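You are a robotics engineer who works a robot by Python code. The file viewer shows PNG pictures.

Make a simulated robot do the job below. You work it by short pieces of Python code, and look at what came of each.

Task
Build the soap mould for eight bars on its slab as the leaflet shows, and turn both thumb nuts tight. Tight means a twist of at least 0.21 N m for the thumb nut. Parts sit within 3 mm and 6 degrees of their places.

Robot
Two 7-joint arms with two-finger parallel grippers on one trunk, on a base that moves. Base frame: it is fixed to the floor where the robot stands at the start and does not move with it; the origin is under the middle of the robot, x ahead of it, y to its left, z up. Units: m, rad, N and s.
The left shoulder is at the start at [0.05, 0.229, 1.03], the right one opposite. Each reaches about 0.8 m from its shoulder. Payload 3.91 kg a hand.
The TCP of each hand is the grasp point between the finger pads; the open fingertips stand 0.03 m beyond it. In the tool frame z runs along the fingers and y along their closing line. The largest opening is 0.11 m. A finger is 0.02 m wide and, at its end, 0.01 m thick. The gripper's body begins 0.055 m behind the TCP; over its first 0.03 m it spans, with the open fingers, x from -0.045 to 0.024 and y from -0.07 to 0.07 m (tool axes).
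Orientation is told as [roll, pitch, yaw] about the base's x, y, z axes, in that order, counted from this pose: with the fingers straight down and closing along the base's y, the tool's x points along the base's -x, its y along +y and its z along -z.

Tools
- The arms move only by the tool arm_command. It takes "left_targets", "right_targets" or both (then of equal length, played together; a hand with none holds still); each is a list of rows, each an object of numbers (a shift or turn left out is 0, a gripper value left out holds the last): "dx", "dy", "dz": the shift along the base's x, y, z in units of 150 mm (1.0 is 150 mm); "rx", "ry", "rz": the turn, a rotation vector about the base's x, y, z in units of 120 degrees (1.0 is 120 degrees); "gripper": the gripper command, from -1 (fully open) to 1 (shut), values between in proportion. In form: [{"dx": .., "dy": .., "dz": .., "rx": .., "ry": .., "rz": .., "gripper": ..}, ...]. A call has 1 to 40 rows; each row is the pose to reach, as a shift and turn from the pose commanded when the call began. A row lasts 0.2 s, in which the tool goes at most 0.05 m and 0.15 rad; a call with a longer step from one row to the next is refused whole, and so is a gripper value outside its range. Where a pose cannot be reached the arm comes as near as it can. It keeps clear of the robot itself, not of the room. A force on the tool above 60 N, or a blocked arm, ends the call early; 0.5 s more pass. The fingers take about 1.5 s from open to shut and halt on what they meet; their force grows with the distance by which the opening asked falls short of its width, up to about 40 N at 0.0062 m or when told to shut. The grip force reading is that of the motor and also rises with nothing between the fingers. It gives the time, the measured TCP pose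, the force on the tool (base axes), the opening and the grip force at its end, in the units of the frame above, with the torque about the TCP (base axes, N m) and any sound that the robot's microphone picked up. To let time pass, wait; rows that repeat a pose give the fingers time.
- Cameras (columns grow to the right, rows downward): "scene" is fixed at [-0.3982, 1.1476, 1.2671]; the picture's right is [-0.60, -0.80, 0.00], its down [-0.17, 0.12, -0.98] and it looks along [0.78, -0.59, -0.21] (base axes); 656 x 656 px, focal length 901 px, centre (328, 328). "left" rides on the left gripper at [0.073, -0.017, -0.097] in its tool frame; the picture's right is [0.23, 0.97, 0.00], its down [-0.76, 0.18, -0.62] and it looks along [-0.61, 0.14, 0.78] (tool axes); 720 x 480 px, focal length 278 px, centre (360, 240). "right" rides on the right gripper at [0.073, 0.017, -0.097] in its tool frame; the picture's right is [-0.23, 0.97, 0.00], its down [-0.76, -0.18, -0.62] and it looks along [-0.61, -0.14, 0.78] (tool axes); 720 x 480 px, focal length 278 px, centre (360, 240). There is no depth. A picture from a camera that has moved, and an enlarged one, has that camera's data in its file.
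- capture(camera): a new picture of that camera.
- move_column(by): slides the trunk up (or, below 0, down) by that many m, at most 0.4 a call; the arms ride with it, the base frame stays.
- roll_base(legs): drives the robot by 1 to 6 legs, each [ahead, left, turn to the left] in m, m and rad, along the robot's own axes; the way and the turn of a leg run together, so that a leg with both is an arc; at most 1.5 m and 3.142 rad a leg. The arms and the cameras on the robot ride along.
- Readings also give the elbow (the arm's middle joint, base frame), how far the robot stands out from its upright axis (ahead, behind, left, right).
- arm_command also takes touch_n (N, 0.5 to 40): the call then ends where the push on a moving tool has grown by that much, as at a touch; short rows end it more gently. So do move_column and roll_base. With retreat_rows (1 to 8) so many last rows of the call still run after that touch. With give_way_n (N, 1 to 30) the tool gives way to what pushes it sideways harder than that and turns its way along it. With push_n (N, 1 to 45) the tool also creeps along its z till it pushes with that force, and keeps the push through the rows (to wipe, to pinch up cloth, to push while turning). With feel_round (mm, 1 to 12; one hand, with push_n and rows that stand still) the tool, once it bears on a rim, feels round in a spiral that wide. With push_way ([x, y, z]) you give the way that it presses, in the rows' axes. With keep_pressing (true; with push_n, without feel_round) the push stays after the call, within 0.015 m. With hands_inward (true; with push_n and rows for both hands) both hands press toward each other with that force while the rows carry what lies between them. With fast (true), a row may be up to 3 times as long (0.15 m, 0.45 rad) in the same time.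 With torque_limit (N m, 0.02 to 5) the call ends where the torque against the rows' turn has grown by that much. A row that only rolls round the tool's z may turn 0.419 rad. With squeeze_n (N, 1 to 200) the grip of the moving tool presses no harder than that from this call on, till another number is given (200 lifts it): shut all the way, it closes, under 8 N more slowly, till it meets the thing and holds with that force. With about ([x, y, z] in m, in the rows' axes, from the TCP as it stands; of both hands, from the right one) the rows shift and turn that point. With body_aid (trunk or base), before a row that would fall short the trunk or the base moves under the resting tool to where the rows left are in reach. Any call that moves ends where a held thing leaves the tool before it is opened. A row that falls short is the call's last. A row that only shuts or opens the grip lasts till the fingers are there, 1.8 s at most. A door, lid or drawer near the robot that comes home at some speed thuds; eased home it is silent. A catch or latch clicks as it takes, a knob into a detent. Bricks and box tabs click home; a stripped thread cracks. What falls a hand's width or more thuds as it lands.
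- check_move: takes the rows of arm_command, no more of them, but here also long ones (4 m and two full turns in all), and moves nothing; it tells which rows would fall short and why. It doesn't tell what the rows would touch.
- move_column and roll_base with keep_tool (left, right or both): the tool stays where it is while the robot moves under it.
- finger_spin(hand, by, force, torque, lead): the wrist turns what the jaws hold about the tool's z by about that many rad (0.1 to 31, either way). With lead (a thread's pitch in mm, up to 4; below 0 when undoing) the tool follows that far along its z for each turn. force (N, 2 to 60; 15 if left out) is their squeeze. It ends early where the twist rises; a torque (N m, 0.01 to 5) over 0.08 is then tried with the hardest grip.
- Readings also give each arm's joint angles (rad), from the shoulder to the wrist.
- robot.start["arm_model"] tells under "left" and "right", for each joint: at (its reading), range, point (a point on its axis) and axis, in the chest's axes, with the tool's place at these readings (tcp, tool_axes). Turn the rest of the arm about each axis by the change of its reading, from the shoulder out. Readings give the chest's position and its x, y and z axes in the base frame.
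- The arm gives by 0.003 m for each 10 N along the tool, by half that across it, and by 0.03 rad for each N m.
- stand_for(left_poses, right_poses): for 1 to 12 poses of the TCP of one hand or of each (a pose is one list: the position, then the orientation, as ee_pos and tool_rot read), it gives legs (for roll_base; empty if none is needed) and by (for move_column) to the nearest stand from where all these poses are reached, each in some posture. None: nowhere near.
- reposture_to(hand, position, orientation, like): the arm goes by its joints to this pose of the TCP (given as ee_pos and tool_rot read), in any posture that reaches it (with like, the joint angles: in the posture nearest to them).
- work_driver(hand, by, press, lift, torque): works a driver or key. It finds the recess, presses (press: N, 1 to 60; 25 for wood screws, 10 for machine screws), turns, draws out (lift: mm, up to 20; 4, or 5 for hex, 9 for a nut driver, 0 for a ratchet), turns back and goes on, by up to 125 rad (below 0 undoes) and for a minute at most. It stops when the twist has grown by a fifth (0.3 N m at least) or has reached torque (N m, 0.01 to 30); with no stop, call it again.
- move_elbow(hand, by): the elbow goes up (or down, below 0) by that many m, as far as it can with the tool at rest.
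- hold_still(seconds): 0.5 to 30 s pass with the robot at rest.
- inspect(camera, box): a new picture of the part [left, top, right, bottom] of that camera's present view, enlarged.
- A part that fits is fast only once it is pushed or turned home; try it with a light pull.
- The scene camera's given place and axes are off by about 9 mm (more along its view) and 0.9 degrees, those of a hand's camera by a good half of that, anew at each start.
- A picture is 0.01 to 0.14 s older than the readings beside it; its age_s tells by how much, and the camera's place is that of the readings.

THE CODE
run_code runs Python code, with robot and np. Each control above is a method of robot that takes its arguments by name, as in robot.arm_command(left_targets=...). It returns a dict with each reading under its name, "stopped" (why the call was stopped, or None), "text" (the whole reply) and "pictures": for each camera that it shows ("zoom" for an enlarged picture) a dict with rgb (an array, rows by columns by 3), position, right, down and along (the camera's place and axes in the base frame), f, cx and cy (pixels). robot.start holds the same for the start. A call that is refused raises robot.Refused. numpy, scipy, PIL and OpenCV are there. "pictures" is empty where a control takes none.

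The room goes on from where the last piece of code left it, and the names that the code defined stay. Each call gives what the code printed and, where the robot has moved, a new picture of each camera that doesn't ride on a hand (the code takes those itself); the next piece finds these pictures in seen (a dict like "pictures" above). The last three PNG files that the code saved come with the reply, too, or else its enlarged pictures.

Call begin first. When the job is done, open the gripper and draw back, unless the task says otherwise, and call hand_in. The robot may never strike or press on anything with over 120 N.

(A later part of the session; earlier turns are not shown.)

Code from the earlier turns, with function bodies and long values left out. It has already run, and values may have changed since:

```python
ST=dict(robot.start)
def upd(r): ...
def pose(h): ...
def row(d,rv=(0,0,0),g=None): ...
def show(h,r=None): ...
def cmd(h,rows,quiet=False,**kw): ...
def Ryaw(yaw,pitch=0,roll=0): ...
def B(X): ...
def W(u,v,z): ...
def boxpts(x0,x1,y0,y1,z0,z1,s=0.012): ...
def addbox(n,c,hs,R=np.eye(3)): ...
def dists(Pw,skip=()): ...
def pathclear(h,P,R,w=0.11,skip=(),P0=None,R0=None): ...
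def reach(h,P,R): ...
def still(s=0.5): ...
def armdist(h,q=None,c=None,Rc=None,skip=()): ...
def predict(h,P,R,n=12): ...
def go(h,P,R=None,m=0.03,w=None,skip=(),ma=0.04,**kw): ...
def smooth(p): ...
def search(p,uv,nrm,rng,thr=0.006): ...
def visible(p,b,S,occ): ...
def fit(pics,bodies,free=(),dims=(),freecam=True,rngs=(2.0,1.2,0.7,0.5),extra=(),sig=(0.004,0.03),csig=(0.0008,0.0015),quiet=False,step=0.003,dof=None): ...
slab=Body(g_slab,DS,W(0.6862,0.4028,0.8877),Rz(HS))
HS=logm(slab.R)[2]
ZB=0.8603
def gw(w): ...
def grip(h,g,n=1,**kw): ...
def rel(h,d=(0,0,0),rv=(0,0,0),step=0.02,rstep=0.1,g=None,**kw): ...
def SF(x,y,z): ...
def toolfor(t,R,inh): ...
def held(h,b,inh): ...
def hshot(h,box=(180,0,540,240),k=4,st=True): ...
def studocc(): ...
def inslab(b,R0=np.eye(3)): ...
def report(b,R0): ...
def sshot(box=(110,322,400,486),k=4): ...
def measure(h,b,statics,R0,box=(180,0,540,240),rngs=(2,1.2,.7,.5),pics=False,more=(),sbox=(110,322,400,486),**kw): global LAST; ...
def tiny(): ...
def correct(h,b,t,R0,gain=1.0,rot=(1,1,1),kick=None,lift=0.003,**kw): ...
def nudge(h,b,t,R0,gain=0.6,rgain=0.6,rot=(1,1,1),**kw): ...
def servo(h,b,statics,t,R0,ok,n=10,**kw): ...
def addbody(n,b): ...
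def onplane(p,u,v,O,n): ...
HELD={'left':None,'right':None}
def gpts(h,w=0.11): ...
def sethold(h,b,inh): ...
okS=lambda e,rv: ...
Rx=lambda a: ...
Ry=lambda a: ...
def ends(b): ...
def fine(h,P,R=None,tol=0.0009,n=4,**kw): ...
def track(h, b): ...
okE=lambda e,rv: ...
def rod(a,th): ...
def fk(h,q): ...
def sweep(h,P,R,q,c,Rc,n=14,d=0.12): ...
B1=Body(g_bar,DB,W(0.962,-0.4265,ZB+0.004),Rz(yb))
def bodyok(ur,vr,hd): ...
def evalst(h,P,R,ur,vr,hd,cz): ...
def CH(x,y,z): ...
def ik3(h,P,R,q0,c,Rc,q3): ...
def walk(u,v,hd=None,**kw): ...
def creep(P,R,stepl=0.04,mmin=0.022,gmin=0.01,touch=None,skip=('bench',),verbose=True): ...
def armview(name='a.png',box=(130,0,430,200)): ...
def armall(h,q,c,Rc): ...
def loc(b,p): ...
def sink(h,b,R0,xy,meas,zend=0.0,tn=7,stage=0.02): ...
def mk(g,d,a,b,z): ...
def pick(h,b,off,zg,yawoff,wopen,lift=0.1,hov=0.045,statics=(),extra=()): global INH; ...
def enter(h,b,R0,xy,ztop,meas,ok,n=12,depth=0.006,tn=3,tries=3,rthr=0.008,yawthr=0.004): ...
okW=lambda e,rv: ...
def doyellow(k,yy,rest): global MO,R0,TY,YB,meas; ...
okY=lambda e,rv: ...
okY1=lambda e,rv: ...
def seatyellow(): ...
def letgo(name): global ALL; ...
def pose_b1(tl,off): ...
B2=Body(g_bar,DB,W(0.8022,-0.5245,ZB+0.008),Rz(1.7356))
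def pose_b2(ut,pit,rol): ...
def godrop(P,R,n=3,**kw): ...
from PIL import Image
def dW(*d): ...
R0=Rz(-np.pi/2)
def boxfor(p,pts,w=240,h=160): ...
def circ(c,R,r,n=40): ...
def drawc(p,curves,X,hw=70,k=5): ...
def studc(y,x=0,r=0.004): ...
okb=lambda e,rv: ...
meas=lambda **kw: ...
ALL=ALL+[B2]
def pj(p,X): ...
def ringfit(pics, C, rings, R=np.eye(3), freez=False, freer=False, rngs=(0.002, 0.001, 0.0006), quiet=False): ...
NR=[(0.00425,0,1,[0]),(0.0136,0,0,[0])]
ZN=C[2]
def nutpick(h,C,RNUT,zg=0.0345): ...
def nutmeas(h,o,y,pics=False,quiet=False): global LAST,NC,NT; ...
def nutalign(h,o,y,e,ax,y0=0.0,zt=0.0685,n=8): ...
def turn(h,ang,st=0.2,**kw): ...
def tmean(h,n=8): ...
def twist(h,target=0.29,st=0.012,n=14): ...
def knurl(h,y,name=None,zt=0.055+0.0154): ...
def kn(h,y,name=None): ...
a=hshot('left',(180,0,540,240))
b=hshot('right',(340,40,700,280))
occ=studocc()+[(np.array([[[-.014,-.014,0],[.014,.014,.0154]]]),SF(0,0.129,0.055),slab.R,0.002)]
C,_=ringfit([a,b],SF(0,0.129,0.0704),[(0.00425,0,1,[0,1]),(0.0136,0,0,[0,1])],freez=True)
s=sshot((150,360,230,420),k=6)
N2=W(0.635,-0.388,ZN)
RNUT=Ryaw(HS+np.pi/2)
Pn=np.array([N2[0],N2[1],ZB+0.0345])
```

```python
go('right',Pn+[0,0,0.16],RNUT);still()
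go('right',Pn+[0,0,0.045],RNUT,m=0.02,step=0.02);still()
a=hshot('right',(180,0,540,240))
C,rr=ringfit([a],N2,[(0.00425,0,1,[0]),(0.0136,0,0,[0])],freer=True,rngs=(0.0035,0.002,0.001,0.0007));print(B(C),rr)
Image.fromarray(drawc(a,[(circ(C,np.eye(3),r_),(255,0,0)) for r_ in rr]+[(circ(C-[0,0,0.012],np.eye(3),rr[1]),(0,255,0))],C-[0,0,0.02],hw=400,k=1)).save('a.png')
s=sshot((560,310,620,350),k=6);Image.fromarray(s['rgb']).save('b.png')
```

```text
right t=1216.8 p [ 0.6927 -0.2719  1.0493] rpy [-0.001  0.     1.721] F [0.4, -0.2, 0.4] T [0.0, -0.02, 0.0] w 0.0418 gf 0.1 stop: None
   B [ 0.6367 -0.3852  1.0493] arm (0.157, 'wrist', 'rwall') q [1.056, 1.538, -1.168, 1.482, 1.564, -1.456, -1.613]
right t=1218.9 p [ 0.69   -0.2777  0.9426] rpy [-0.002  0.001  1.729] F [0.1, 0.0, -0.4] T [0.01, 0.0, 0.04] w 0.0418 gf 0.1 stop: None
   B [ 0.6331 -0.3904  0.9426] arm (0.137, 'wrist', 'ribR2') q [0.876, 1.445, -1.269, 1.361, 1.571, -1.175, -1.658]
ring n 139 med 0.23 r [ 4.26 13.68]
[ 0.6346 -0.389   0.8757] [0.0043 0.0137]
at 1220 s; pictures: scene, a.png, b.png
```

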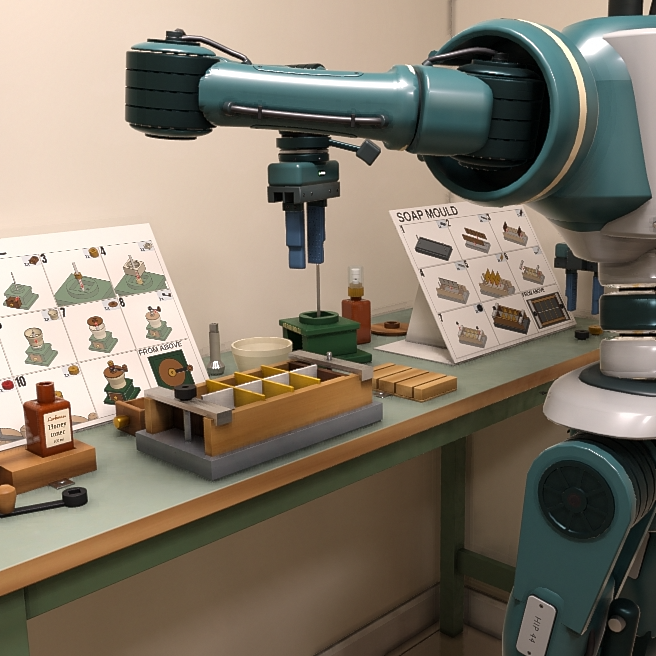

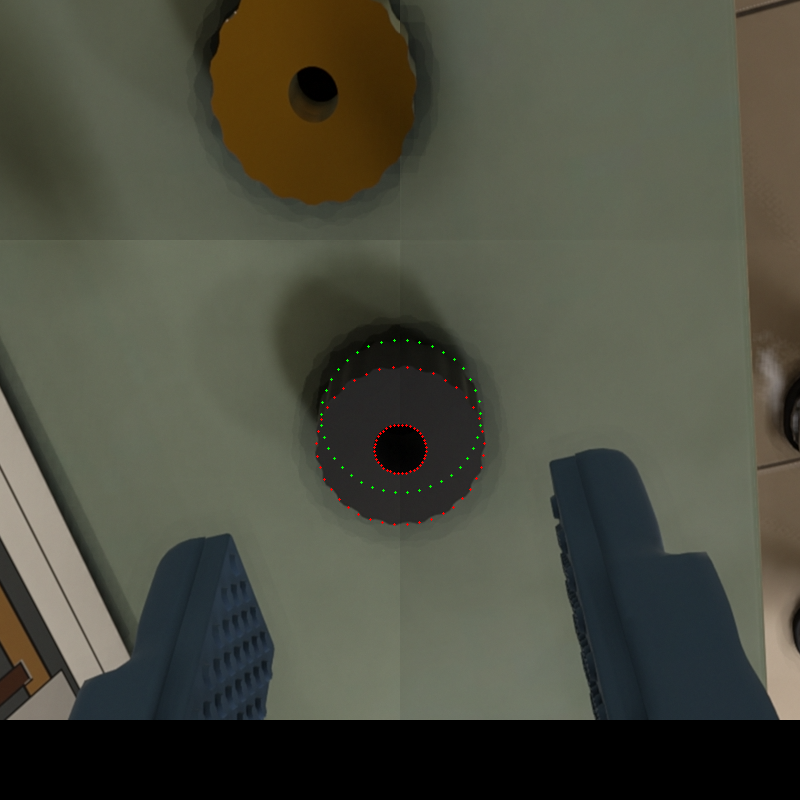

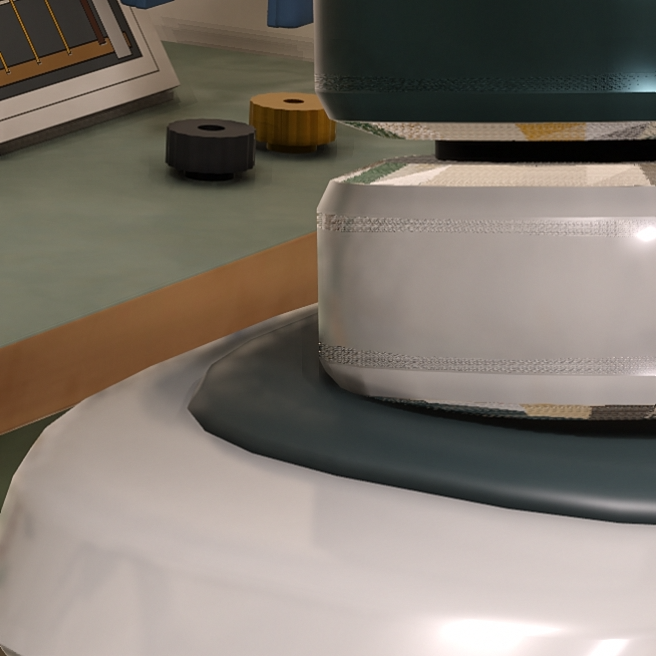

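```python
res=nutpick('right',C,RNUT)
if res is not None:
    C,a=res
    grip('right',1,n=2);still();show('right')
    a=hshot('right',(240,60,480,300));C,_=ringfit([a],C,NR);P,R=pose('right');NT=R.T@(C-P);print('nut in tool',NT*1000)
    r=rel('right',[0,0,0.03],step=0.005,touch_n=10);still()
    rel('right',[0,0,0.12],step=0.02);still()
    a=hshot('right',(240,60,480,300));P,R=pose('right');C,_=ringfit([a],P+R@NT,NR,R=R@np.diag([1,-1,-1]));print('nut in tool',R.T@(C-P)*1000)
    Image.fromarray(drawc(a,[(circ(C,np.eye(3),r_),(255,0,0)) for r_ in (0.00425,0.0136)],C,hw=200,k=2)).save('a.png')
```

```text
fine right [-0.6 -1.  -0.4] mm
right t=1223.3 p [ 0.6901 -0.2738  0.8939] rpy [ 0.002 -0.001  1.729] F [0.1, -0.4, -0.1] T [-0.01, -0.01, -0.01] w 0.0418 gf 0.1 stop: None
nut in tool [ 2.11 -0.59 18.61] tilt [-1.  -0.2 -4.9]
nut in tool [ 0.81  1.11 19.61] tilt [-1.  -0.2 -4.9]
nut in tool [-2.16 -0.69 19.51] tilt [-0.7 -2.1 -4.9]
nut in tool [ 0.65 -0.06 19.91] tilt [-1.  -0.2 -4.9]
nut in tool [-0.92  1.   18.82] tilt [-0.7 -2.1 -4.9]
right t=1232.2 p [ 0.6904 -0.2751  0.8953] rpy [ 0.    -0.001  1.729] F [-0.4, -0.6, 0.3] T [-0.01, 0.0, 0.02] w 0.0262 gf 39.9 stop: None
right t=1232.7 p [ 0.6904 -0.2751  0.8953] rpy [ 0.    -0.001  1.729] F [0.4, 0.6, -0.5] T [-0.03, -0.01, 0.0] w 0.0262 gf 40.1 stop: None
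ring n 134 med 0.47 r [ 4.25 13.6 ]
nut in tool [ 0.0751  0.9369 19.612 ]
right t=1234.9 p [ 0.6913 -0.2774  0.9276] rpy [ 0.    -0.001  1.729] F [0.3, -0.3, 0.4] T [0.01, -0.01, 0.04] w 0.0262 gf 40.1 stop: None
right t=1237.0 p [ 0.6905 -0.2746  1.0448] rpy [ 0.    -0.001  1.728] F [-0.2, 1.4, -0.2] T [0.02, 0.02, 0.02] w 0.0262 gf 40.2 stop: None
ring n 124 med 0.64 r [ 4.25 13.6 ]
nut in tool [-0.9543  0.3122 19.613 ]
at 1238 s; pictures: scene, a.png
```

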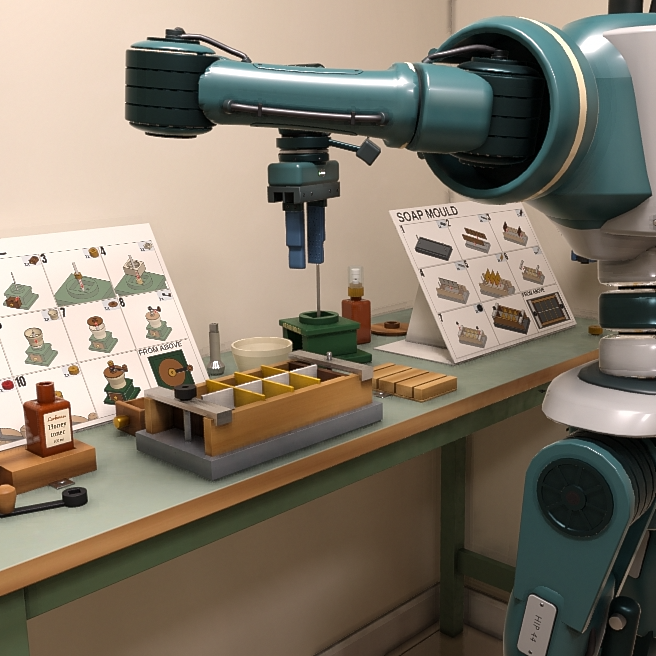

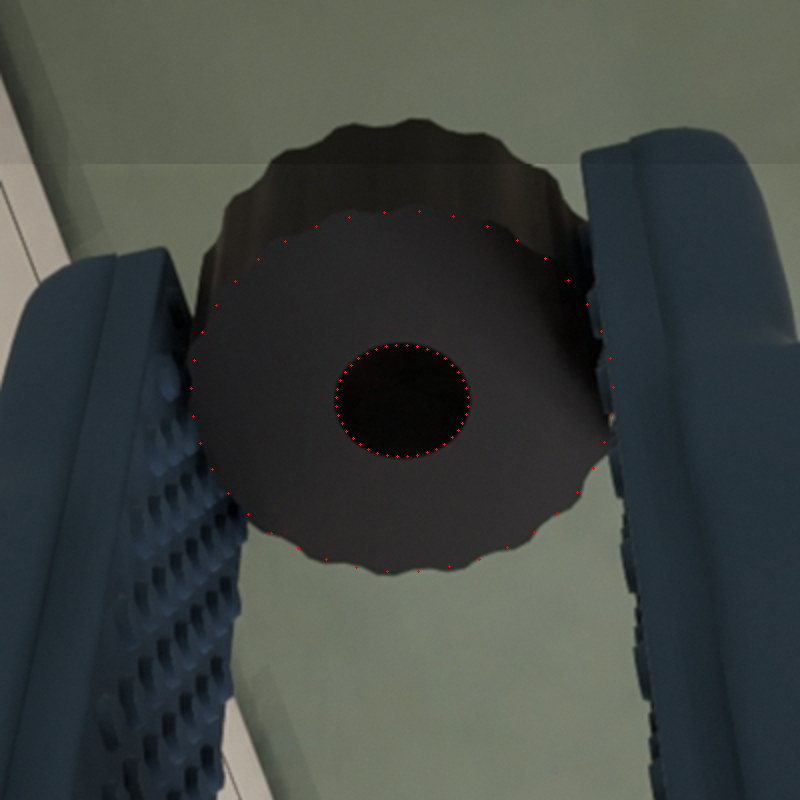

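```python
NT=np.array([-0.0005,0,0.0195]);HN=0.0158
HELD['right']=boxpts(-.014,.014,-.014,.014,0.019,0.035,0.007)
go('right',W(0.62,-0.03,1.12),Ryaw(HS+1.3));still()
walk(0.26,0.385,0.16)
go('left',SF(-0.02,0.16,0.22),Ryaw(HS-0.3),g=1);still()
RNUT=Ryaw(HS+1.75)
go('right',SF(0,-0.129,0.17),RNUT);still()
go('right',SF(0,-0.129,0.0663+0.010+0.0353),RNUT,m=0.004,step=0.01);still()
go('left',SF(0.025,0.045,0.15),Ryaw(HS-0.85,-0.35));still()
e,ax=nutmeas('right','left',-0.129,pics=True)
Ps=SF(0,-0.129,0.055+0.0335)
print({k:round(v,3) for k,v in dists(np.vstack([gpts('right',0.042)@Ryaw(yw).T+Ps for yw in np.arange(0,6.28,0.2)]),()).items() if v<0.1})
```

```text
right t=1240.5 p [0.6178 0.0716 1.1178] rpy [ 0.005 -0.001  1.452] F [-0.2, 0.2, 0.2] T [-0.01, -0.01, 0.01] w 0.0262 gf 40.3 stop: None
   B [ 0.621  -0.034   1.1178] arm (0.224, 'elbow', 'rwall') q [1.274, 1.021, -1.147, 2.211, 1.553, -1.798, -0.127]
base [0.2614 0.388  0.159 ] None R [0.6167 0.1597 1.1176] L [0.621  0.5695 1.1291]
left t=1246.2 p [0.5657 0.6687 1.1083] rpy [-0.005  0.    -0.143] F [0.1, 0.1, -0.3] T [0.0, -0.01, 0.01] w 0.0002 gf 30.3 stop: None
   B [0.6707 0.5634 1.1083] arm (0.246, 'fore', 'post') q [1.632, 0.848, -1.602, 2.012, -1.525, 1.562, -2.281]
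right t=1248.4 p [0.6284 0.3834 1.0596] rpy [ 0.002 -0.001  1.902] F [-0.7, -0.4, -0.8] T [0.0, -0.01, 0.02] w 0.0262 gf 39.9 stop: None
   B [0.6842 0.2716 1.0596] arm (0.229, 'elbow', 'soapleaf') q [1.25, 0.59, -1.295, 1.874, 1.344, -1.735, -0.513]
right t=1250.7 p [0.6282 0.3872 0.998 ] rpy [ 0.002 -0.001  1.902] F [-0.3, 0.0, -0.6] T [0.0, 0.02, -0.02] w 0.0262 gf 40.0 stop: None
   B [0.6847 0.2753 0.998 ] arm (0.188, 'wrist', 'studR') q [1.147, 0.579, -1.363, 1.826, 1.223, -1.625, -0.543]
left t=1253.0 p [0.6269 0.5606 1.0363] rpy [ 0.005 -0.346 -0.699] F [0.3, 0.0, -0.2] T [0.0, 0.0, -0.02] w 0.0002 gf 30.4 stop: None
   B [0.7127 0.4465 1.0363] arm (0.199, 'fore', 'post') q [1.454, 0.621, -1.663, 1.915, -1.883, 1.145, -2.648]
nut bottom (mm): read [ 0.05  1.94 75.54] cam [ 0.67  1.13 76.04] seen [-0.09  0.1  75.31] [0.0, 0.0] lean [ 1.9 -1.3]
{'bench': 0.08, 'slab': 0.053, 'studR': -0.004, 'S1': 0.024, 'S2': 0.025, 'E2': 0.006, 'WH': 0.005, 'Y2': 0.045, 'Y1': 0.094, 'B2': -0.002}
at 1254 s; pictures: scene, a.png, b.png, c.png
```

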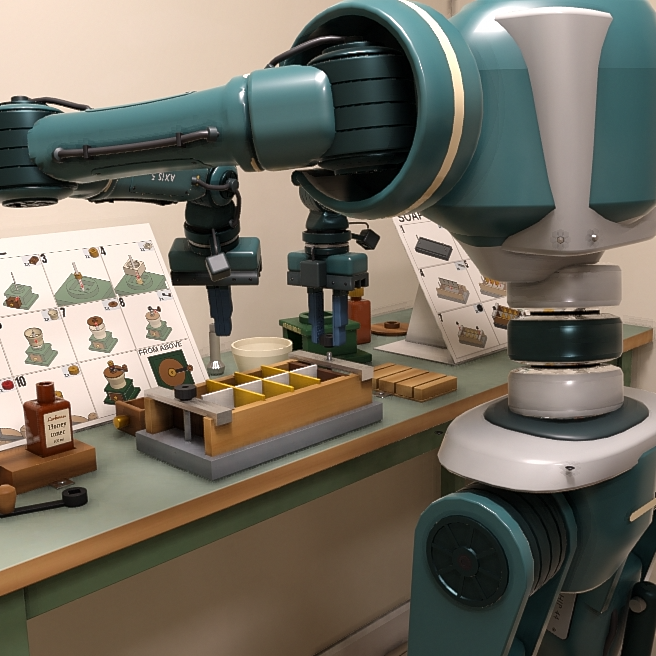

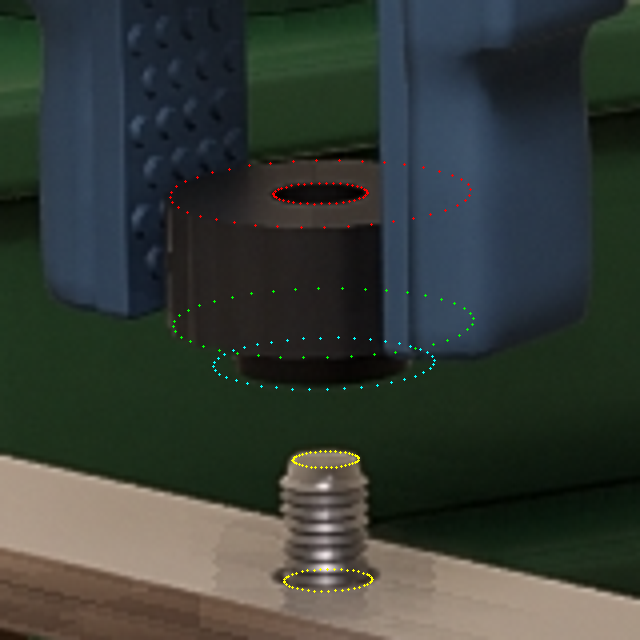

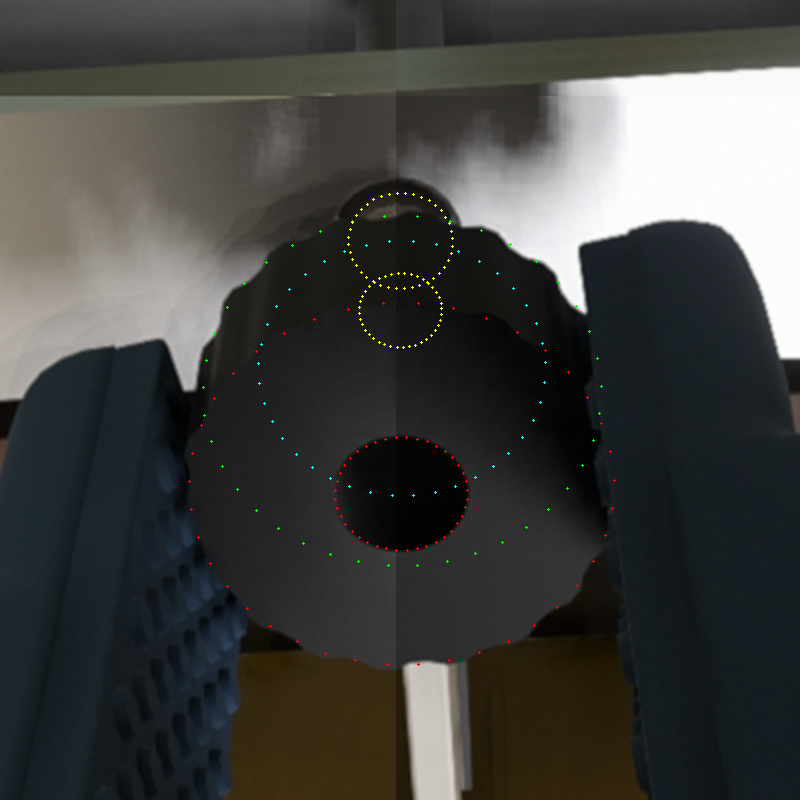

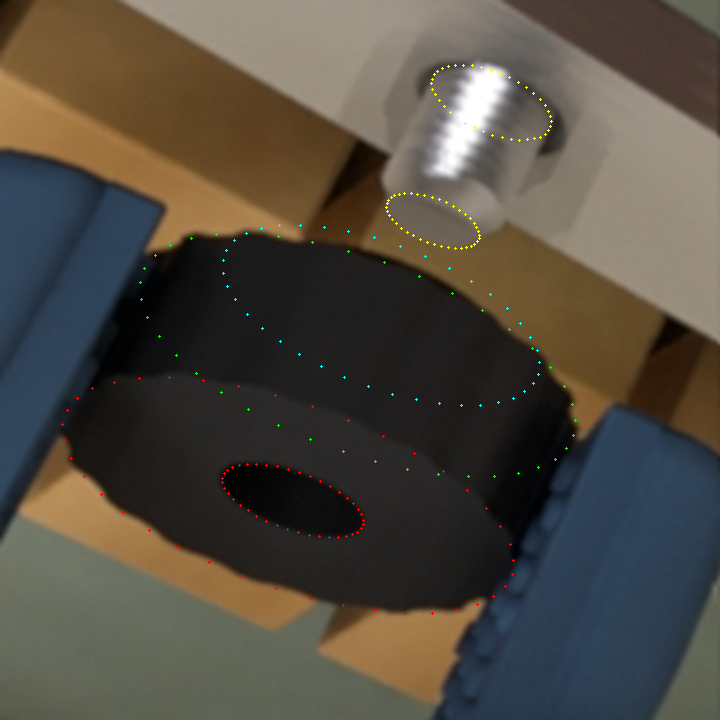

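```python
e,ax=nutalign('right','left',-0.129,e,ax,y0=-0.0001)
if np.abs(e[:2]).max()<0.0007:
    r=rel('right',[0,0,-0.0095],step=0.0005,touch_n=3);still();show('right')
    e,ax=nutmeas('right','left',-0.129,pics=True)
```

```text
nut bottom (mm): read [ 0.54  2.48 69.64] cam [ 0.89  2.15 69.34] seen [-0.05  1.56 70.48] [0.0, 0.0] lean [ 1.7 -1.7]
nut bottom (mm): read [-0.42  2.22 68.54] cam [ 0.19  2.11 68.82] seen [-0.08  1.48 69.4 ] [0.0, 0.0] lean [ 1.8 -1.6]
nut bottom (mm): read [-0.05  0.66 68.44] cam [ 0.8   0.53 68.81] seen [-0.15  0.13 69.35] [0.0, 0.0] lean [ 1.5 -2.2]
right t=1260.8 p [0.6274 0.3857 0.9831] rpy [ 0.002 -0.002  1.902] F [-1.4, 1.2, -1.3] T [0.01, 0.05, -0.02] w 0.0262 gf 40.3 stop: stopped in row 14 (right hand): the force on the tool changed by as much as was asked; the commanded pose now lies on the row's line, as far along as the tool got
right t=1261.3 p [0.6277 0.3854 0.9836] rpy [ 0.    -0.001  1.902] F [-2.6, 1.9, -1.9] T [0.1, 0.03, 0.0] w 0.0262 gf 39.7 stop: None
nut bottom (mm): read [ 0.64  0.16 63.04] cam [ 0.8  -0.14 62.98] seen [ 0.33 -0.45 63.01] [0.0, 0.0] lean [-5.3 -1.3]
at 1262 s; pictures: scene, a.png, b.png, c.png
```

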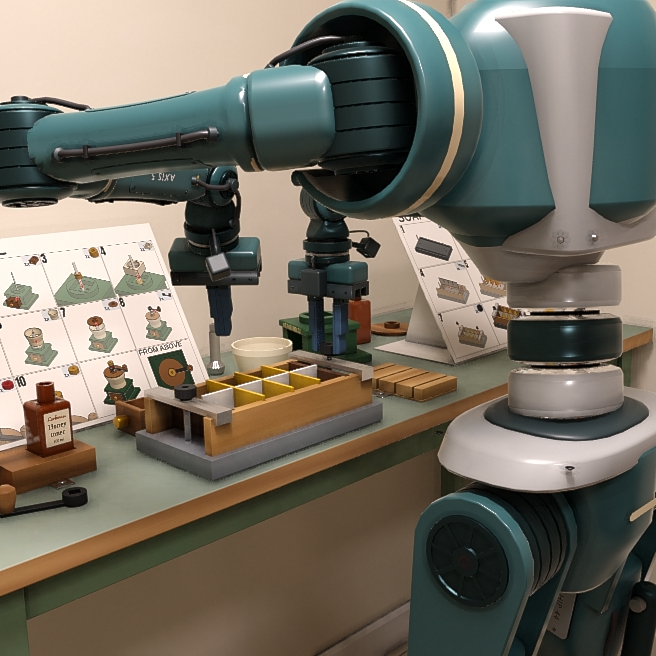

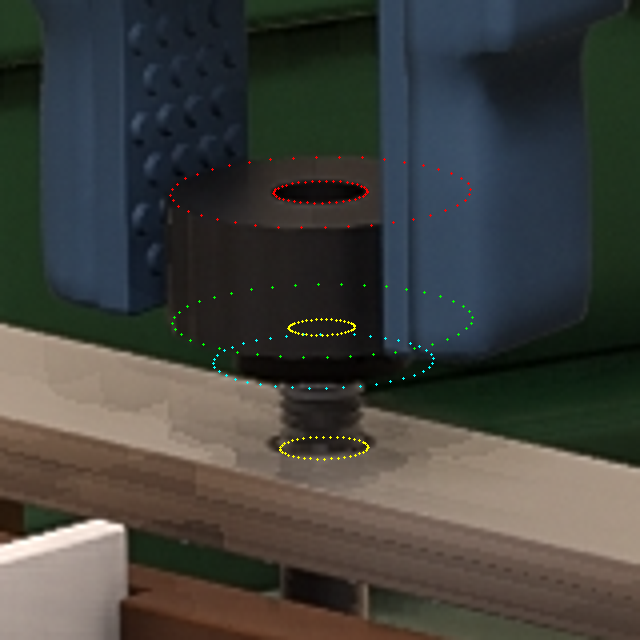

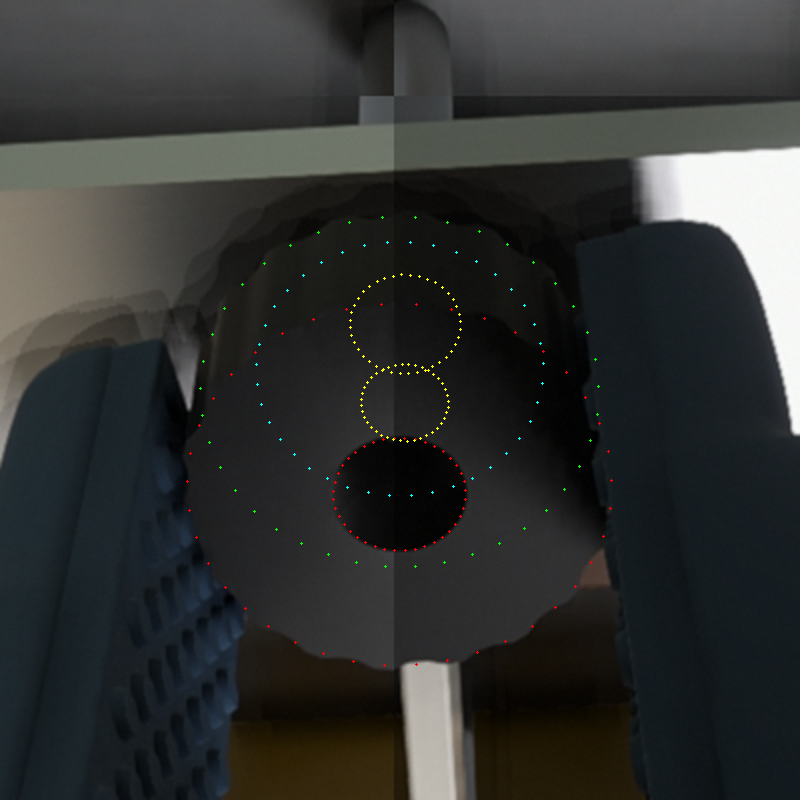

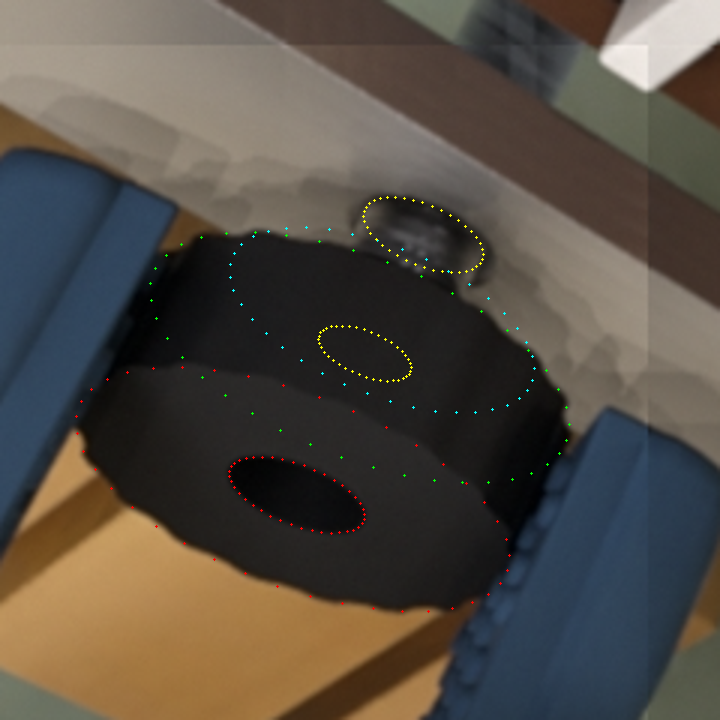

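```python
T_,F_=tmean('right',4);print(T_,F_)
rel('right',[F_[0]*0.00018,F_[1]*0.00018,0],quiet=True);T_,F_=tmean('right',4);print(T_,F_)
r=cmd('right',[row([0,0,0])]*6,push_n=4);still();show('right')
e,ax=nutmeas('right','left',-0.129);T_,F_=tmean('right',4);print(T_,F_)
s=sshot((300,330,360,375),k=6);Image.fromarray(s['rgb']).save('a.png')
```

```text
[ 0.0925  0.065  -0.0125] [-1.625  1.75   0.025]
[0.06   0.0525 0.005 ] [-1.85   2.075 -0.35 ]
right t=1267.5 p [0.6292 0.3854 0.9815] rpy [-0.005  0.001  1.902] F [-0.8, 2.5, 3.8] T [0.08, 0.03, -0.02] w 0.0261 gf 40.2 stop: None
right t=1268.1 p [0.6292 0.3854 0.9815] rpy [-0.005  0.001  1.902] F [-0.9, 2.1, 4.0] T [0.03, 0.05, -0.01] w 0.0261 gf 40.6 stop: None
nut bottom (mm): read [ 1.04  0.09 58.64] cam [ 0.78 -0.44 59.31] seen [ 0.15 -0.21 60.45] [0.0, 0.0] lean [-6.  -0.8]
[0.045  0.0775 0.015 ] [-0.65   2.075  4.325]
at 1271 s; pictures: scene, a.png
```

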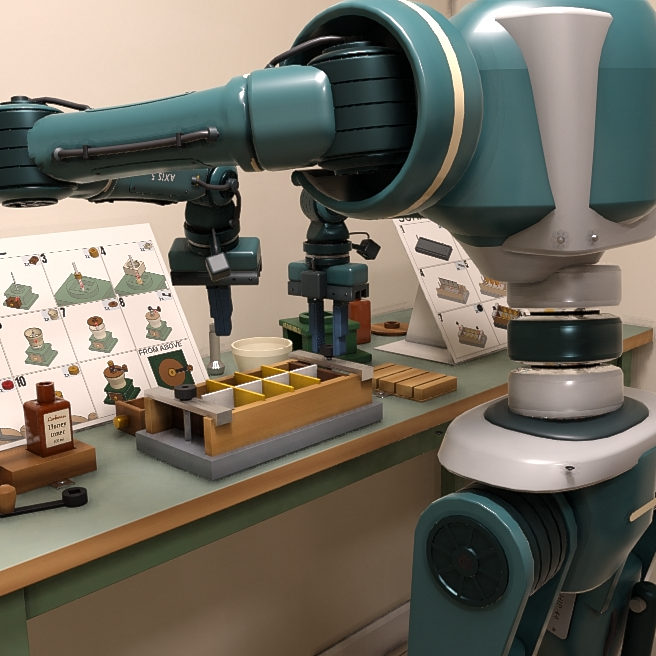

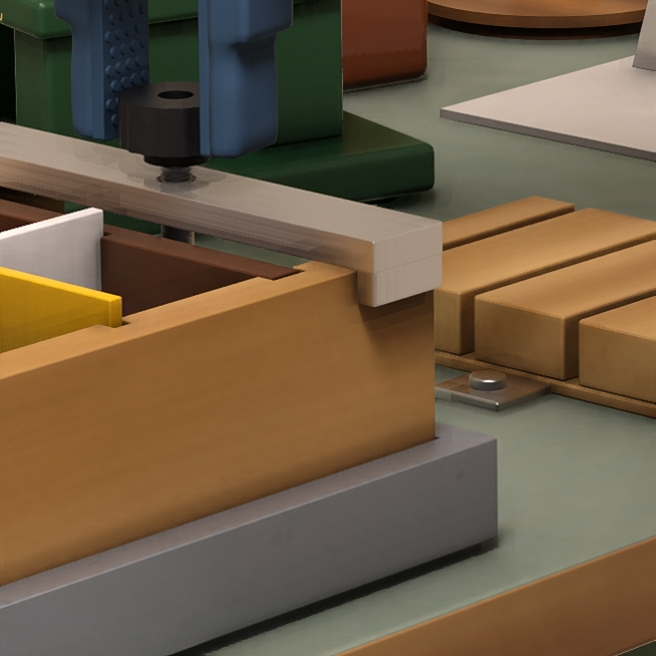

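```python
go('left',SF(0.02,0.09,0.17),Ryaw(HS-0.85,-0.35));still()
r=turn('right',3.1,push_n=4,torque_limit=0.15)
still();show('right');print(slab.R.T@(pose('right')[0]-slab.t)*1000,ST['right_joint angles'])
r=rel('right',[0,0,0.004],step=0.0005,touch_n=8);still();show('right');print(slab.R.T@(pose('right')[0]-slab.t)*1000)
s=sshot((300,330,360,375),k=6);Image.fromarray(s['rgb']).save('a.png')
```

```text
left t=1272.0 p [0.6145 0.6053 1.0576] rpy [ 0.005 -0.348 -0.698] F [0.2, -0.5, 0.3] T [-0.01, 0.0, 0.03] w 0.0002 gf 30.2 stop: None
   B [0.708  0.4926 1.0576] arm (0.209, 'fore', 'post') q [1.492, 0.777, -1.637, 1.998, -1.812, 1.164, -2.737]
right t=1276.2 p [0.6277 0.3846 0.9812] rpy [ 0.003 -0.003 -1.195] F [0.9, 1.1, 2.9] T [-0.23, 0.27, 0.0] w 0.0261 gf 40.2 stop: None
right t=1276.7 p [0.6277 0.3847 0.9812] rpy [ 0.001 -0.003 -1.197] F [1.6, 1.2, 2.9] T [-0.16, 0.24, -0.03] w 0.0261 gf 40.0 stop: None
[  -0.5549 -129.8922   93.6416] [0.747, 0.426, -0.901, 1.81, 0.869, -1.916, 2.354]
right t=1278.8 p [0.6278 0.3847 0.9812] rpy [ 0.001 -0.003 -1.195] F [-0.1, 0.9, -3.5] T [-0.04, 0.11, -0.01] w 0.0261 gf 40.1 stop: stopped in row 8 (right hand): the force on the tool changed by as much as was asked; the commanded pose now lies on the row's line, as far along as the tool got
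right t=1279.3 p [0.6278 0.3847 0.9812] rpy [ 0.001 -0.003 -1.197] F [-1.9, -1.2, -5.9] T [-0.13, 0.1, -0.01] w 0.0261 gf 39.8 stop: None
[  -0.456  -129.9074   93.6416]
at 1279 s; pictures: scene, a.png
```

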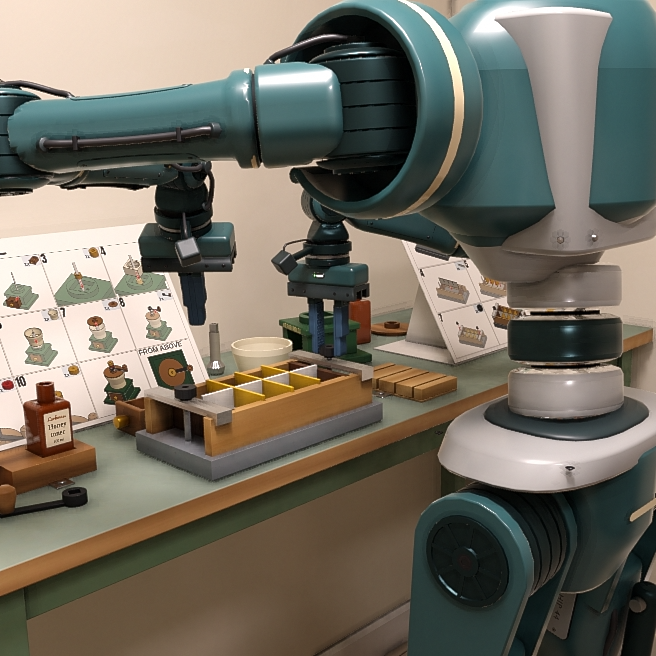

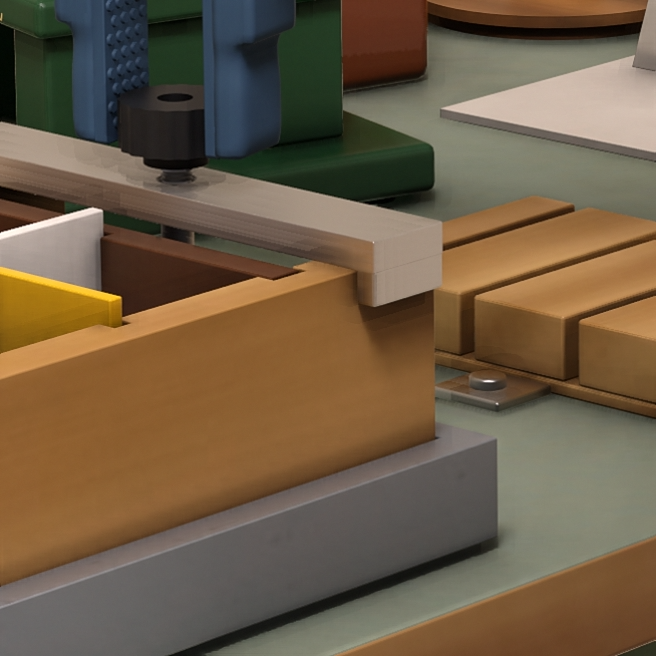

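```python
rel('right',[0,0,-0.0015],step=0.0005,quiet=True)
grip('right',gw(0.04),n=2);still();HELD['right']=None
upd(robot.move_elbow(hand='right',by=0.12));print(ST['right_joint angles'])
r=turn('right',-2.6,st=0.2);still();print(ST['right_joint angles'],slab.R.T@(pose('right')[0]-slab.t)*1000)
fine('right',SF(0,-0.129,0.094),Ryaw(ST['right_tool_rot'][2]),tol=0.0009,n=3,touch_n=3)
r=upd(robot.finger_spin(hand='right',by=12.0,force=15,torque=0.32,lead=1.25));print(r['stopped'],r['text'][-60:])
still();show('right');print(slab.R.T@(pose('right')[0]-slab.t)*1000,ST['right_joint angles'],armdist('right'))
s=sshot((300,330,360,375),k=6);Image.fromarray(s['rgb']).save('a.png')
```

```text
right t=1281.4 p [0.6276 0.3844 0.9818] rpy [ 0.01   0.001 -1.198] F [-0.7, -0.9, 0.6] T [-0.01, 0.01, 0.03] w 0.0401 gf 0.1 stop: None
[1.318, 0.593, -1.625, 1.819, 1.311, -1.429, 2.606]
right t=1286.5 p [0.6279 0.3842 0.982 ] rpy [-0.012 -0.006  1.41 ] F [-0.2, 0.0, -0.5] T [-0.01, 0.01, -0.05] w 0.0401 gf 0.0 stop: None
[1.45, 0.579, -1.787, 1.822, 1.389, -1.319, 0.028] [  -0.6312 -130.3863   94.4416]
fine right [0.2 0.8 0. ] mm
None 0.0, 1.0]]
stops so far: 1
fingers rolled: 12.008
strokes: 5
right t=1334.7 p [0.6275 0.385  0.9871] rpy [ 0.004  0.007 -1.164] F [0.1, 0.0, -0.5] T [0.0, -0.01, 0.0] w 0.0413 gf 0.0 stop: None
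[  -0.7067 -129.5652   99.5416] [0.738, 0.417, -0.871, 1.819, 0.866, -1.937, 2.313] (0.152, 'elbow', 'rack')
at 1335 s; pictures: scene, a.png
```

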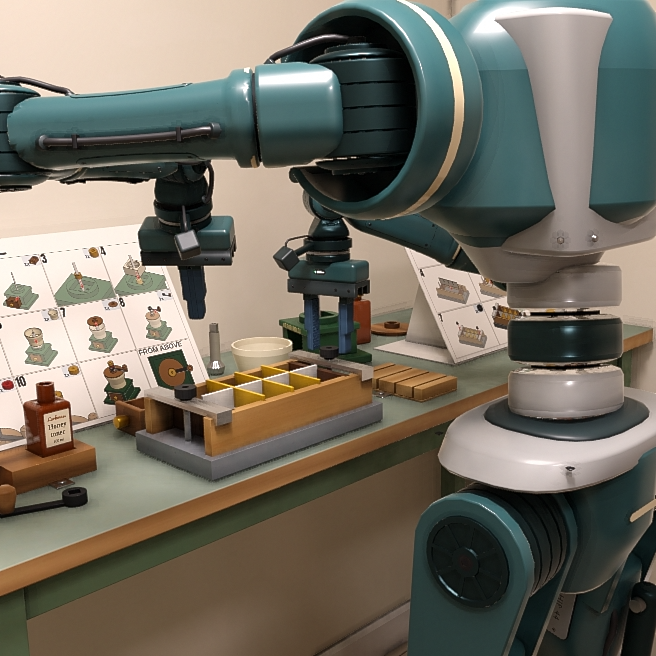

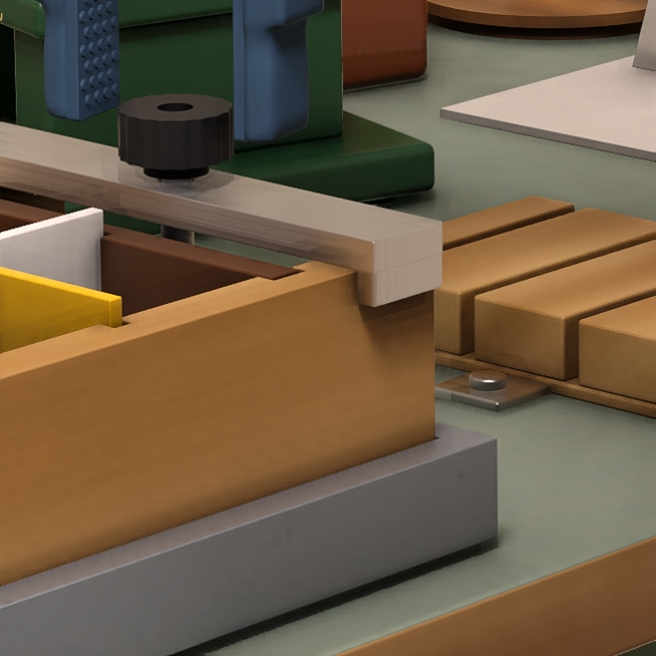

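```python
def recentre(h,y,z,yaw):
    if h=='right' and ST['right_joint angles'][2]>-1.4: upd(robot.move_elbow(hand='right',by=0.1))
    d=ST[h+'_tool_rot'][2]-yaw
    if abs(d)>0.05: turn(h,d,st=0.25,quiet=True)
    fine(h,SF(0,y,z),Ryaw(yaw),tol=0.0009,n=4,touch_n=3)
for k,z in enumerate((0.0915,0.0905,0.090,0.090)):
    recentre('right',-0.129,z,1.6)
    r=upd(robot.finger_spin(hand='right',by=5.0,force=15,torque=0.32,lead=1.25));print(r['stopped'],r['text'][-110:].replace('\n',' | '))
    still();print(slab.R.T@(pose('right')[0]-slab.t)*1000,ST['right_joint angles'],ST['right_tool_rot'])
    if r['stopped']: break
s=sshot((300,330,360,375),k=6);Image.fromarray(s['rgb']).save('a.png')
```

```text
fine right [ 0.1 -0.2 -0.6] mm
None .9874, 0.1582, 0.0], [-0.1582, 0.9874, 0.0], [0.0, 0.0, 1.0]] | stops so far: 1 | fingers rolled: 4.992 | strokes: 3
[  -0.0527 -129.2615   92.5416] [0.963, 0.536, -1.183, 1.808, 1.073, -1.728, 1.543] [-0.001, -0.006, -0.253]
fine right [0.2 0.7 0.8] mm
None .9874, 0.1582, 0.0], [-0.1582, 0.9874, 0.0], [0.0, 0.0, 1.0]] | stops so far: 1 | fingers rolled: 4.992 | strokes: 3
[  -0.3042 -130.2345   92.2416] [1.054, 0.56, -1.302, 1.803, 1.145, -1.651, 1.574] [-0.004, 0.0, -0.249]
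fine right [-0.7 -0.1 -2.1] mm
the twist at the wrist rose to the torque asked for  | stops so far: 1 | fingers rolled: 2.845 | strokes: 4 | stopped: the twist at the wrist rose to the torque asked for
[  -0.1515 -129.2462   94.2416] [1.382, 0.59, -1.698, 1.817, 1.358, -1.375, -0.387] [-0.007, -0.01, 1.801]
at 1429 s; pictures: scene, a.png
```

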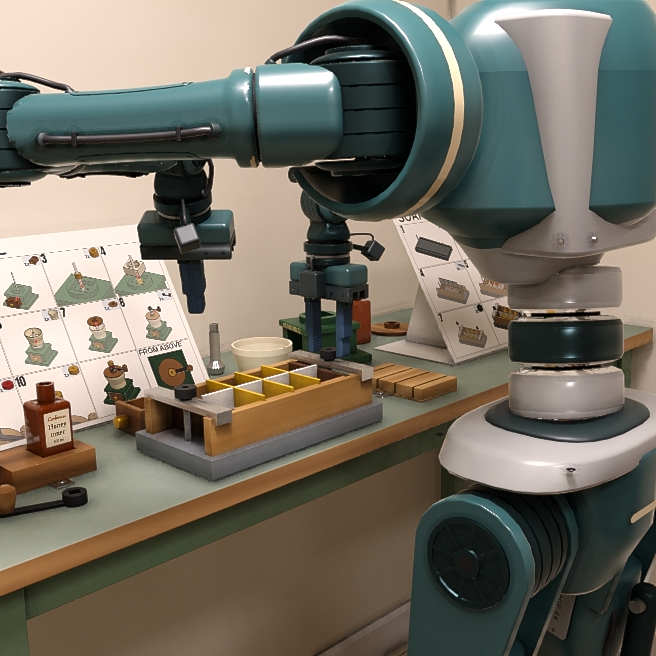

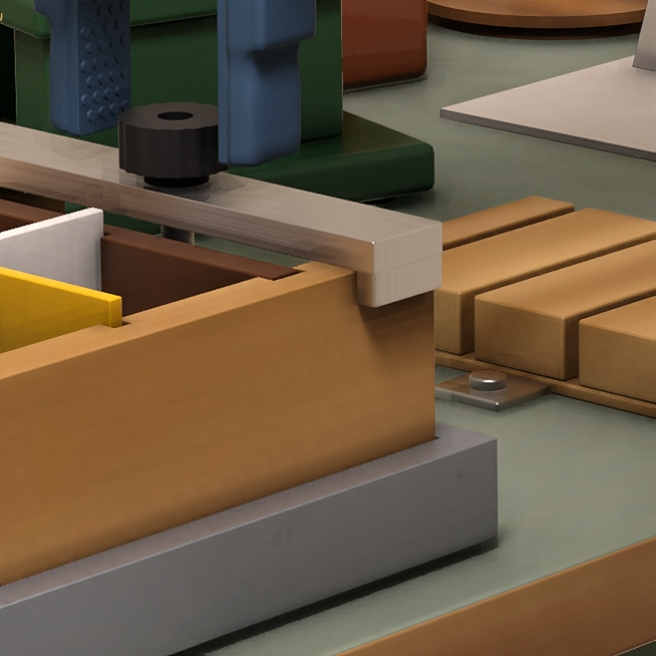

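```python
recentre('right',-0.129,0.0905,1.8)
print('open',kn('right',-0.129),tmean('right',4))
grip('right',1,n=2,squeeze_n=200);still();print('shut',kn('right',-0.129),tmean('right',4),ST['right_width'])
for st_ in (0.025,0.03,0.03,0.03):
    y0=ST['right_tool_rot'][2]
    r=turn('right',st_,quiet=True);seq=[ST['right_torque'][2]]
    for i in range(4): still();seq.append(ST['right_torque'][2])
    print(st_,'hand',round(y0-ST['right_tool_rot'][2],3),seq,'knurl',kn('right',-0.129),ST['right_width'])
    if max(seq)>0.36: break
tiny()
```

```text
fine right [ 0.1  0.2 -0.3] mm
open (np.float64(-0.099), np.float64(0.01)) (array([-0.0025, -0.0125, -0.01  ]), array([ 0.125,  0.025, -0.1  ]))
right t=1436.5 p [0.6278 0.385  0.9781] rpy [ 0.001 -0.004  1.802] F [0.3, 1.2, 0.2] T [0.02, -0.09, -0.04] w 0.0261 gf 40.0 stop: None
shut (np.float64(0.104), np.float64(0.21)) (array([ 0.0025, -0.15  ,  0.0925]), array([-0.225,  1.85 , -0.4  ])) 0.0261
0.025 hand 0.026 [0.36, 0.13, 0.13, 0.08, 0.1] knurl (np.float64(-0.012), np.float64(0.13)) 0.0261
0.03 hand 0.026 [0.28, 0.15, 0.13, 0.15, 0.12] knurl (np.float64(0.112), np.float64(0.17)) 0.0261
0.03 hand 0.029 [0.31, 0.14, 0.11, 0.12, 0.09] knurl (np.float64(0.078), np.float64(0.1)) 0.0264
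0.03 hand 0.029 [0.37, 0.17, 0.11, 0.12, 0.12] knurl (np.float64(-0.09), np.float64(0.12)) 0.0264
at 1452 s; pictures: scene, z.png
```

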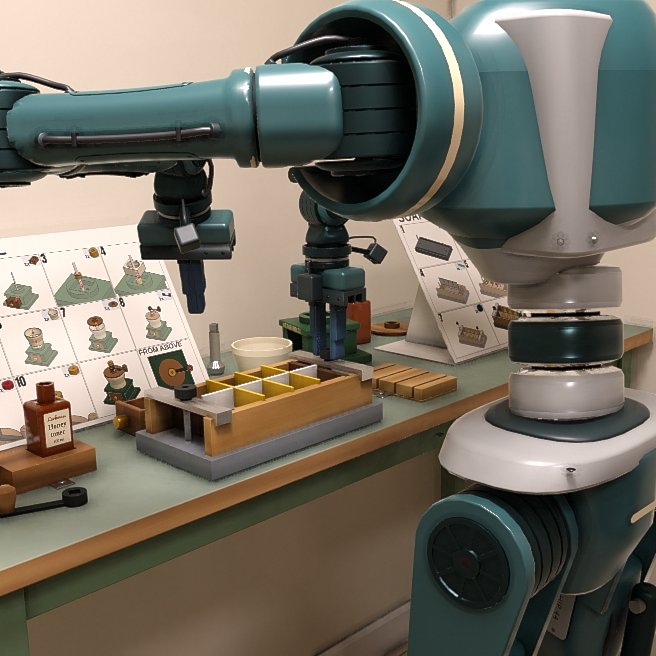

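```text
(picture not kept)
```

```python
def slowtest(h,total=0.28,ang=0.16,st=0.004):
    still(3.0);T_,F_=tmean(h,8);print('baseline',np.round(T_,3),np.round(F_,1))
    y0=ST[h+'_tool_rot'][2];t0=ST['clock']
    r=turn(h,ang,st=st*1.0001,torque_limit=float(max(0.1,total-T_[2])))
    print('turned',round(y0-ST[h+'_tool_rot'][2],3),'in',round(ST['clock']-t0,1),'s')
    return r
r=slowtest('right')
```

```text
baseline [-0.07  -0.258  0.101] [0.  1.5 2.9]
right t=1460.6 p [0.6278 0.3851 0.9779] rpy [-0.008  0.     1.677] F [0.1, -0.2, 0.5] T [0.06, -0.03, -0.01] w 0.0264 gf 40.2 stop: stopped in row 6 (right hand): the torque grew by the amount asked; the commanded pose is now the measured one
turned 0.02 in 2.0 s
at 1461 s; pictures: scene
```

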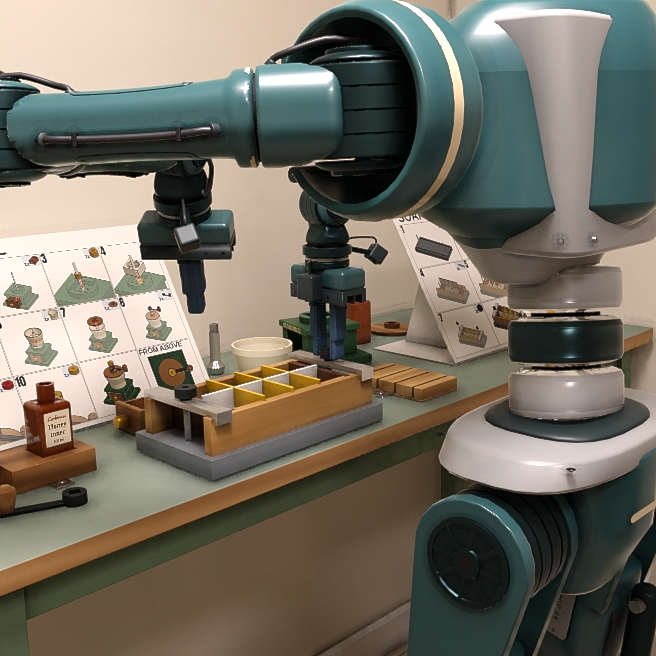

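```python
r=slowtest('right',total=0.30)
grip('right',gw(0.04),n=2);still()
rel('right',[0,0,0.05],step=0.005,touch_n=3);still()
addbox('N2',B(SF(0,-0.129,0.063)),np.array([0.014,0.014,0.008]),np.eye(3))
a=hshot('right',(180,0,540,240));s=sshot();b=hshot('left',(0,40,360,280))
occ=studocc()+[(np.array([[[-.014,-.014,0],[.014,.014,.016]]]),SF(0,y_,0.055),slab.R,0.002) for y_ in (0.129,-0.129)]
fit([s,a,b],ALL,free=[10],extra=occ,quiet=True);report(B2,R0)
C,_=ringfit([a,b],SF(0,-0.129,0.071),[(0.00425,0,1,[0,1]),(0.0136,0,0,[0,1])],freez=True);print(slab.R.T@(C-slab.t)*1000)
s=sshot((300,330,360,375),k=6);Image.fromarray(s['rgb']).save('a.png')
```

```text
baseline [ 0.026 -0.03  -0.012] [-0.  -0.1  0.3]
right t=1470.9 p [0.6278 0.3851 0.9779] rpy [-0.005 -0.001  1.654] F [-0.5, 0.1, -0.3] T [0.01, 0.0, -0.06] w 0.0264 gf 39.8 stop: stopped in row 10 (right hand): the torque grew by the amount asked; the commanded pose is now the measured one
turned 0.026 in 3.2 s
right t=1472.4 p [0.6278 0.3869 0.9795] rpy [-0.005 -0.001  1.654] F [-0.2, -0.4, -0.1] T [-0.01, -0.05, 0.0] w 0.0405 gf 0.0 stop: None
right t=1476.1 p [0.6278 0.387  1.0284] rpy [-0.005 -0.001  1.654] F [0.3, 0.8, -0.7] T [-0.01, 0.04, 0.02] w 0.0405 gf 0.0 stop: None
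in slab: t(mm) [   0.48 -129.23   47.27] rv(mrad) [-2.  -0.5 -7.3]
ring n 212 med 0.38 r [ 4.25 13.6 ]
[  -0.0162 -128.8236   71.0246]
at 1478 s; pictures: scene, a.png
```

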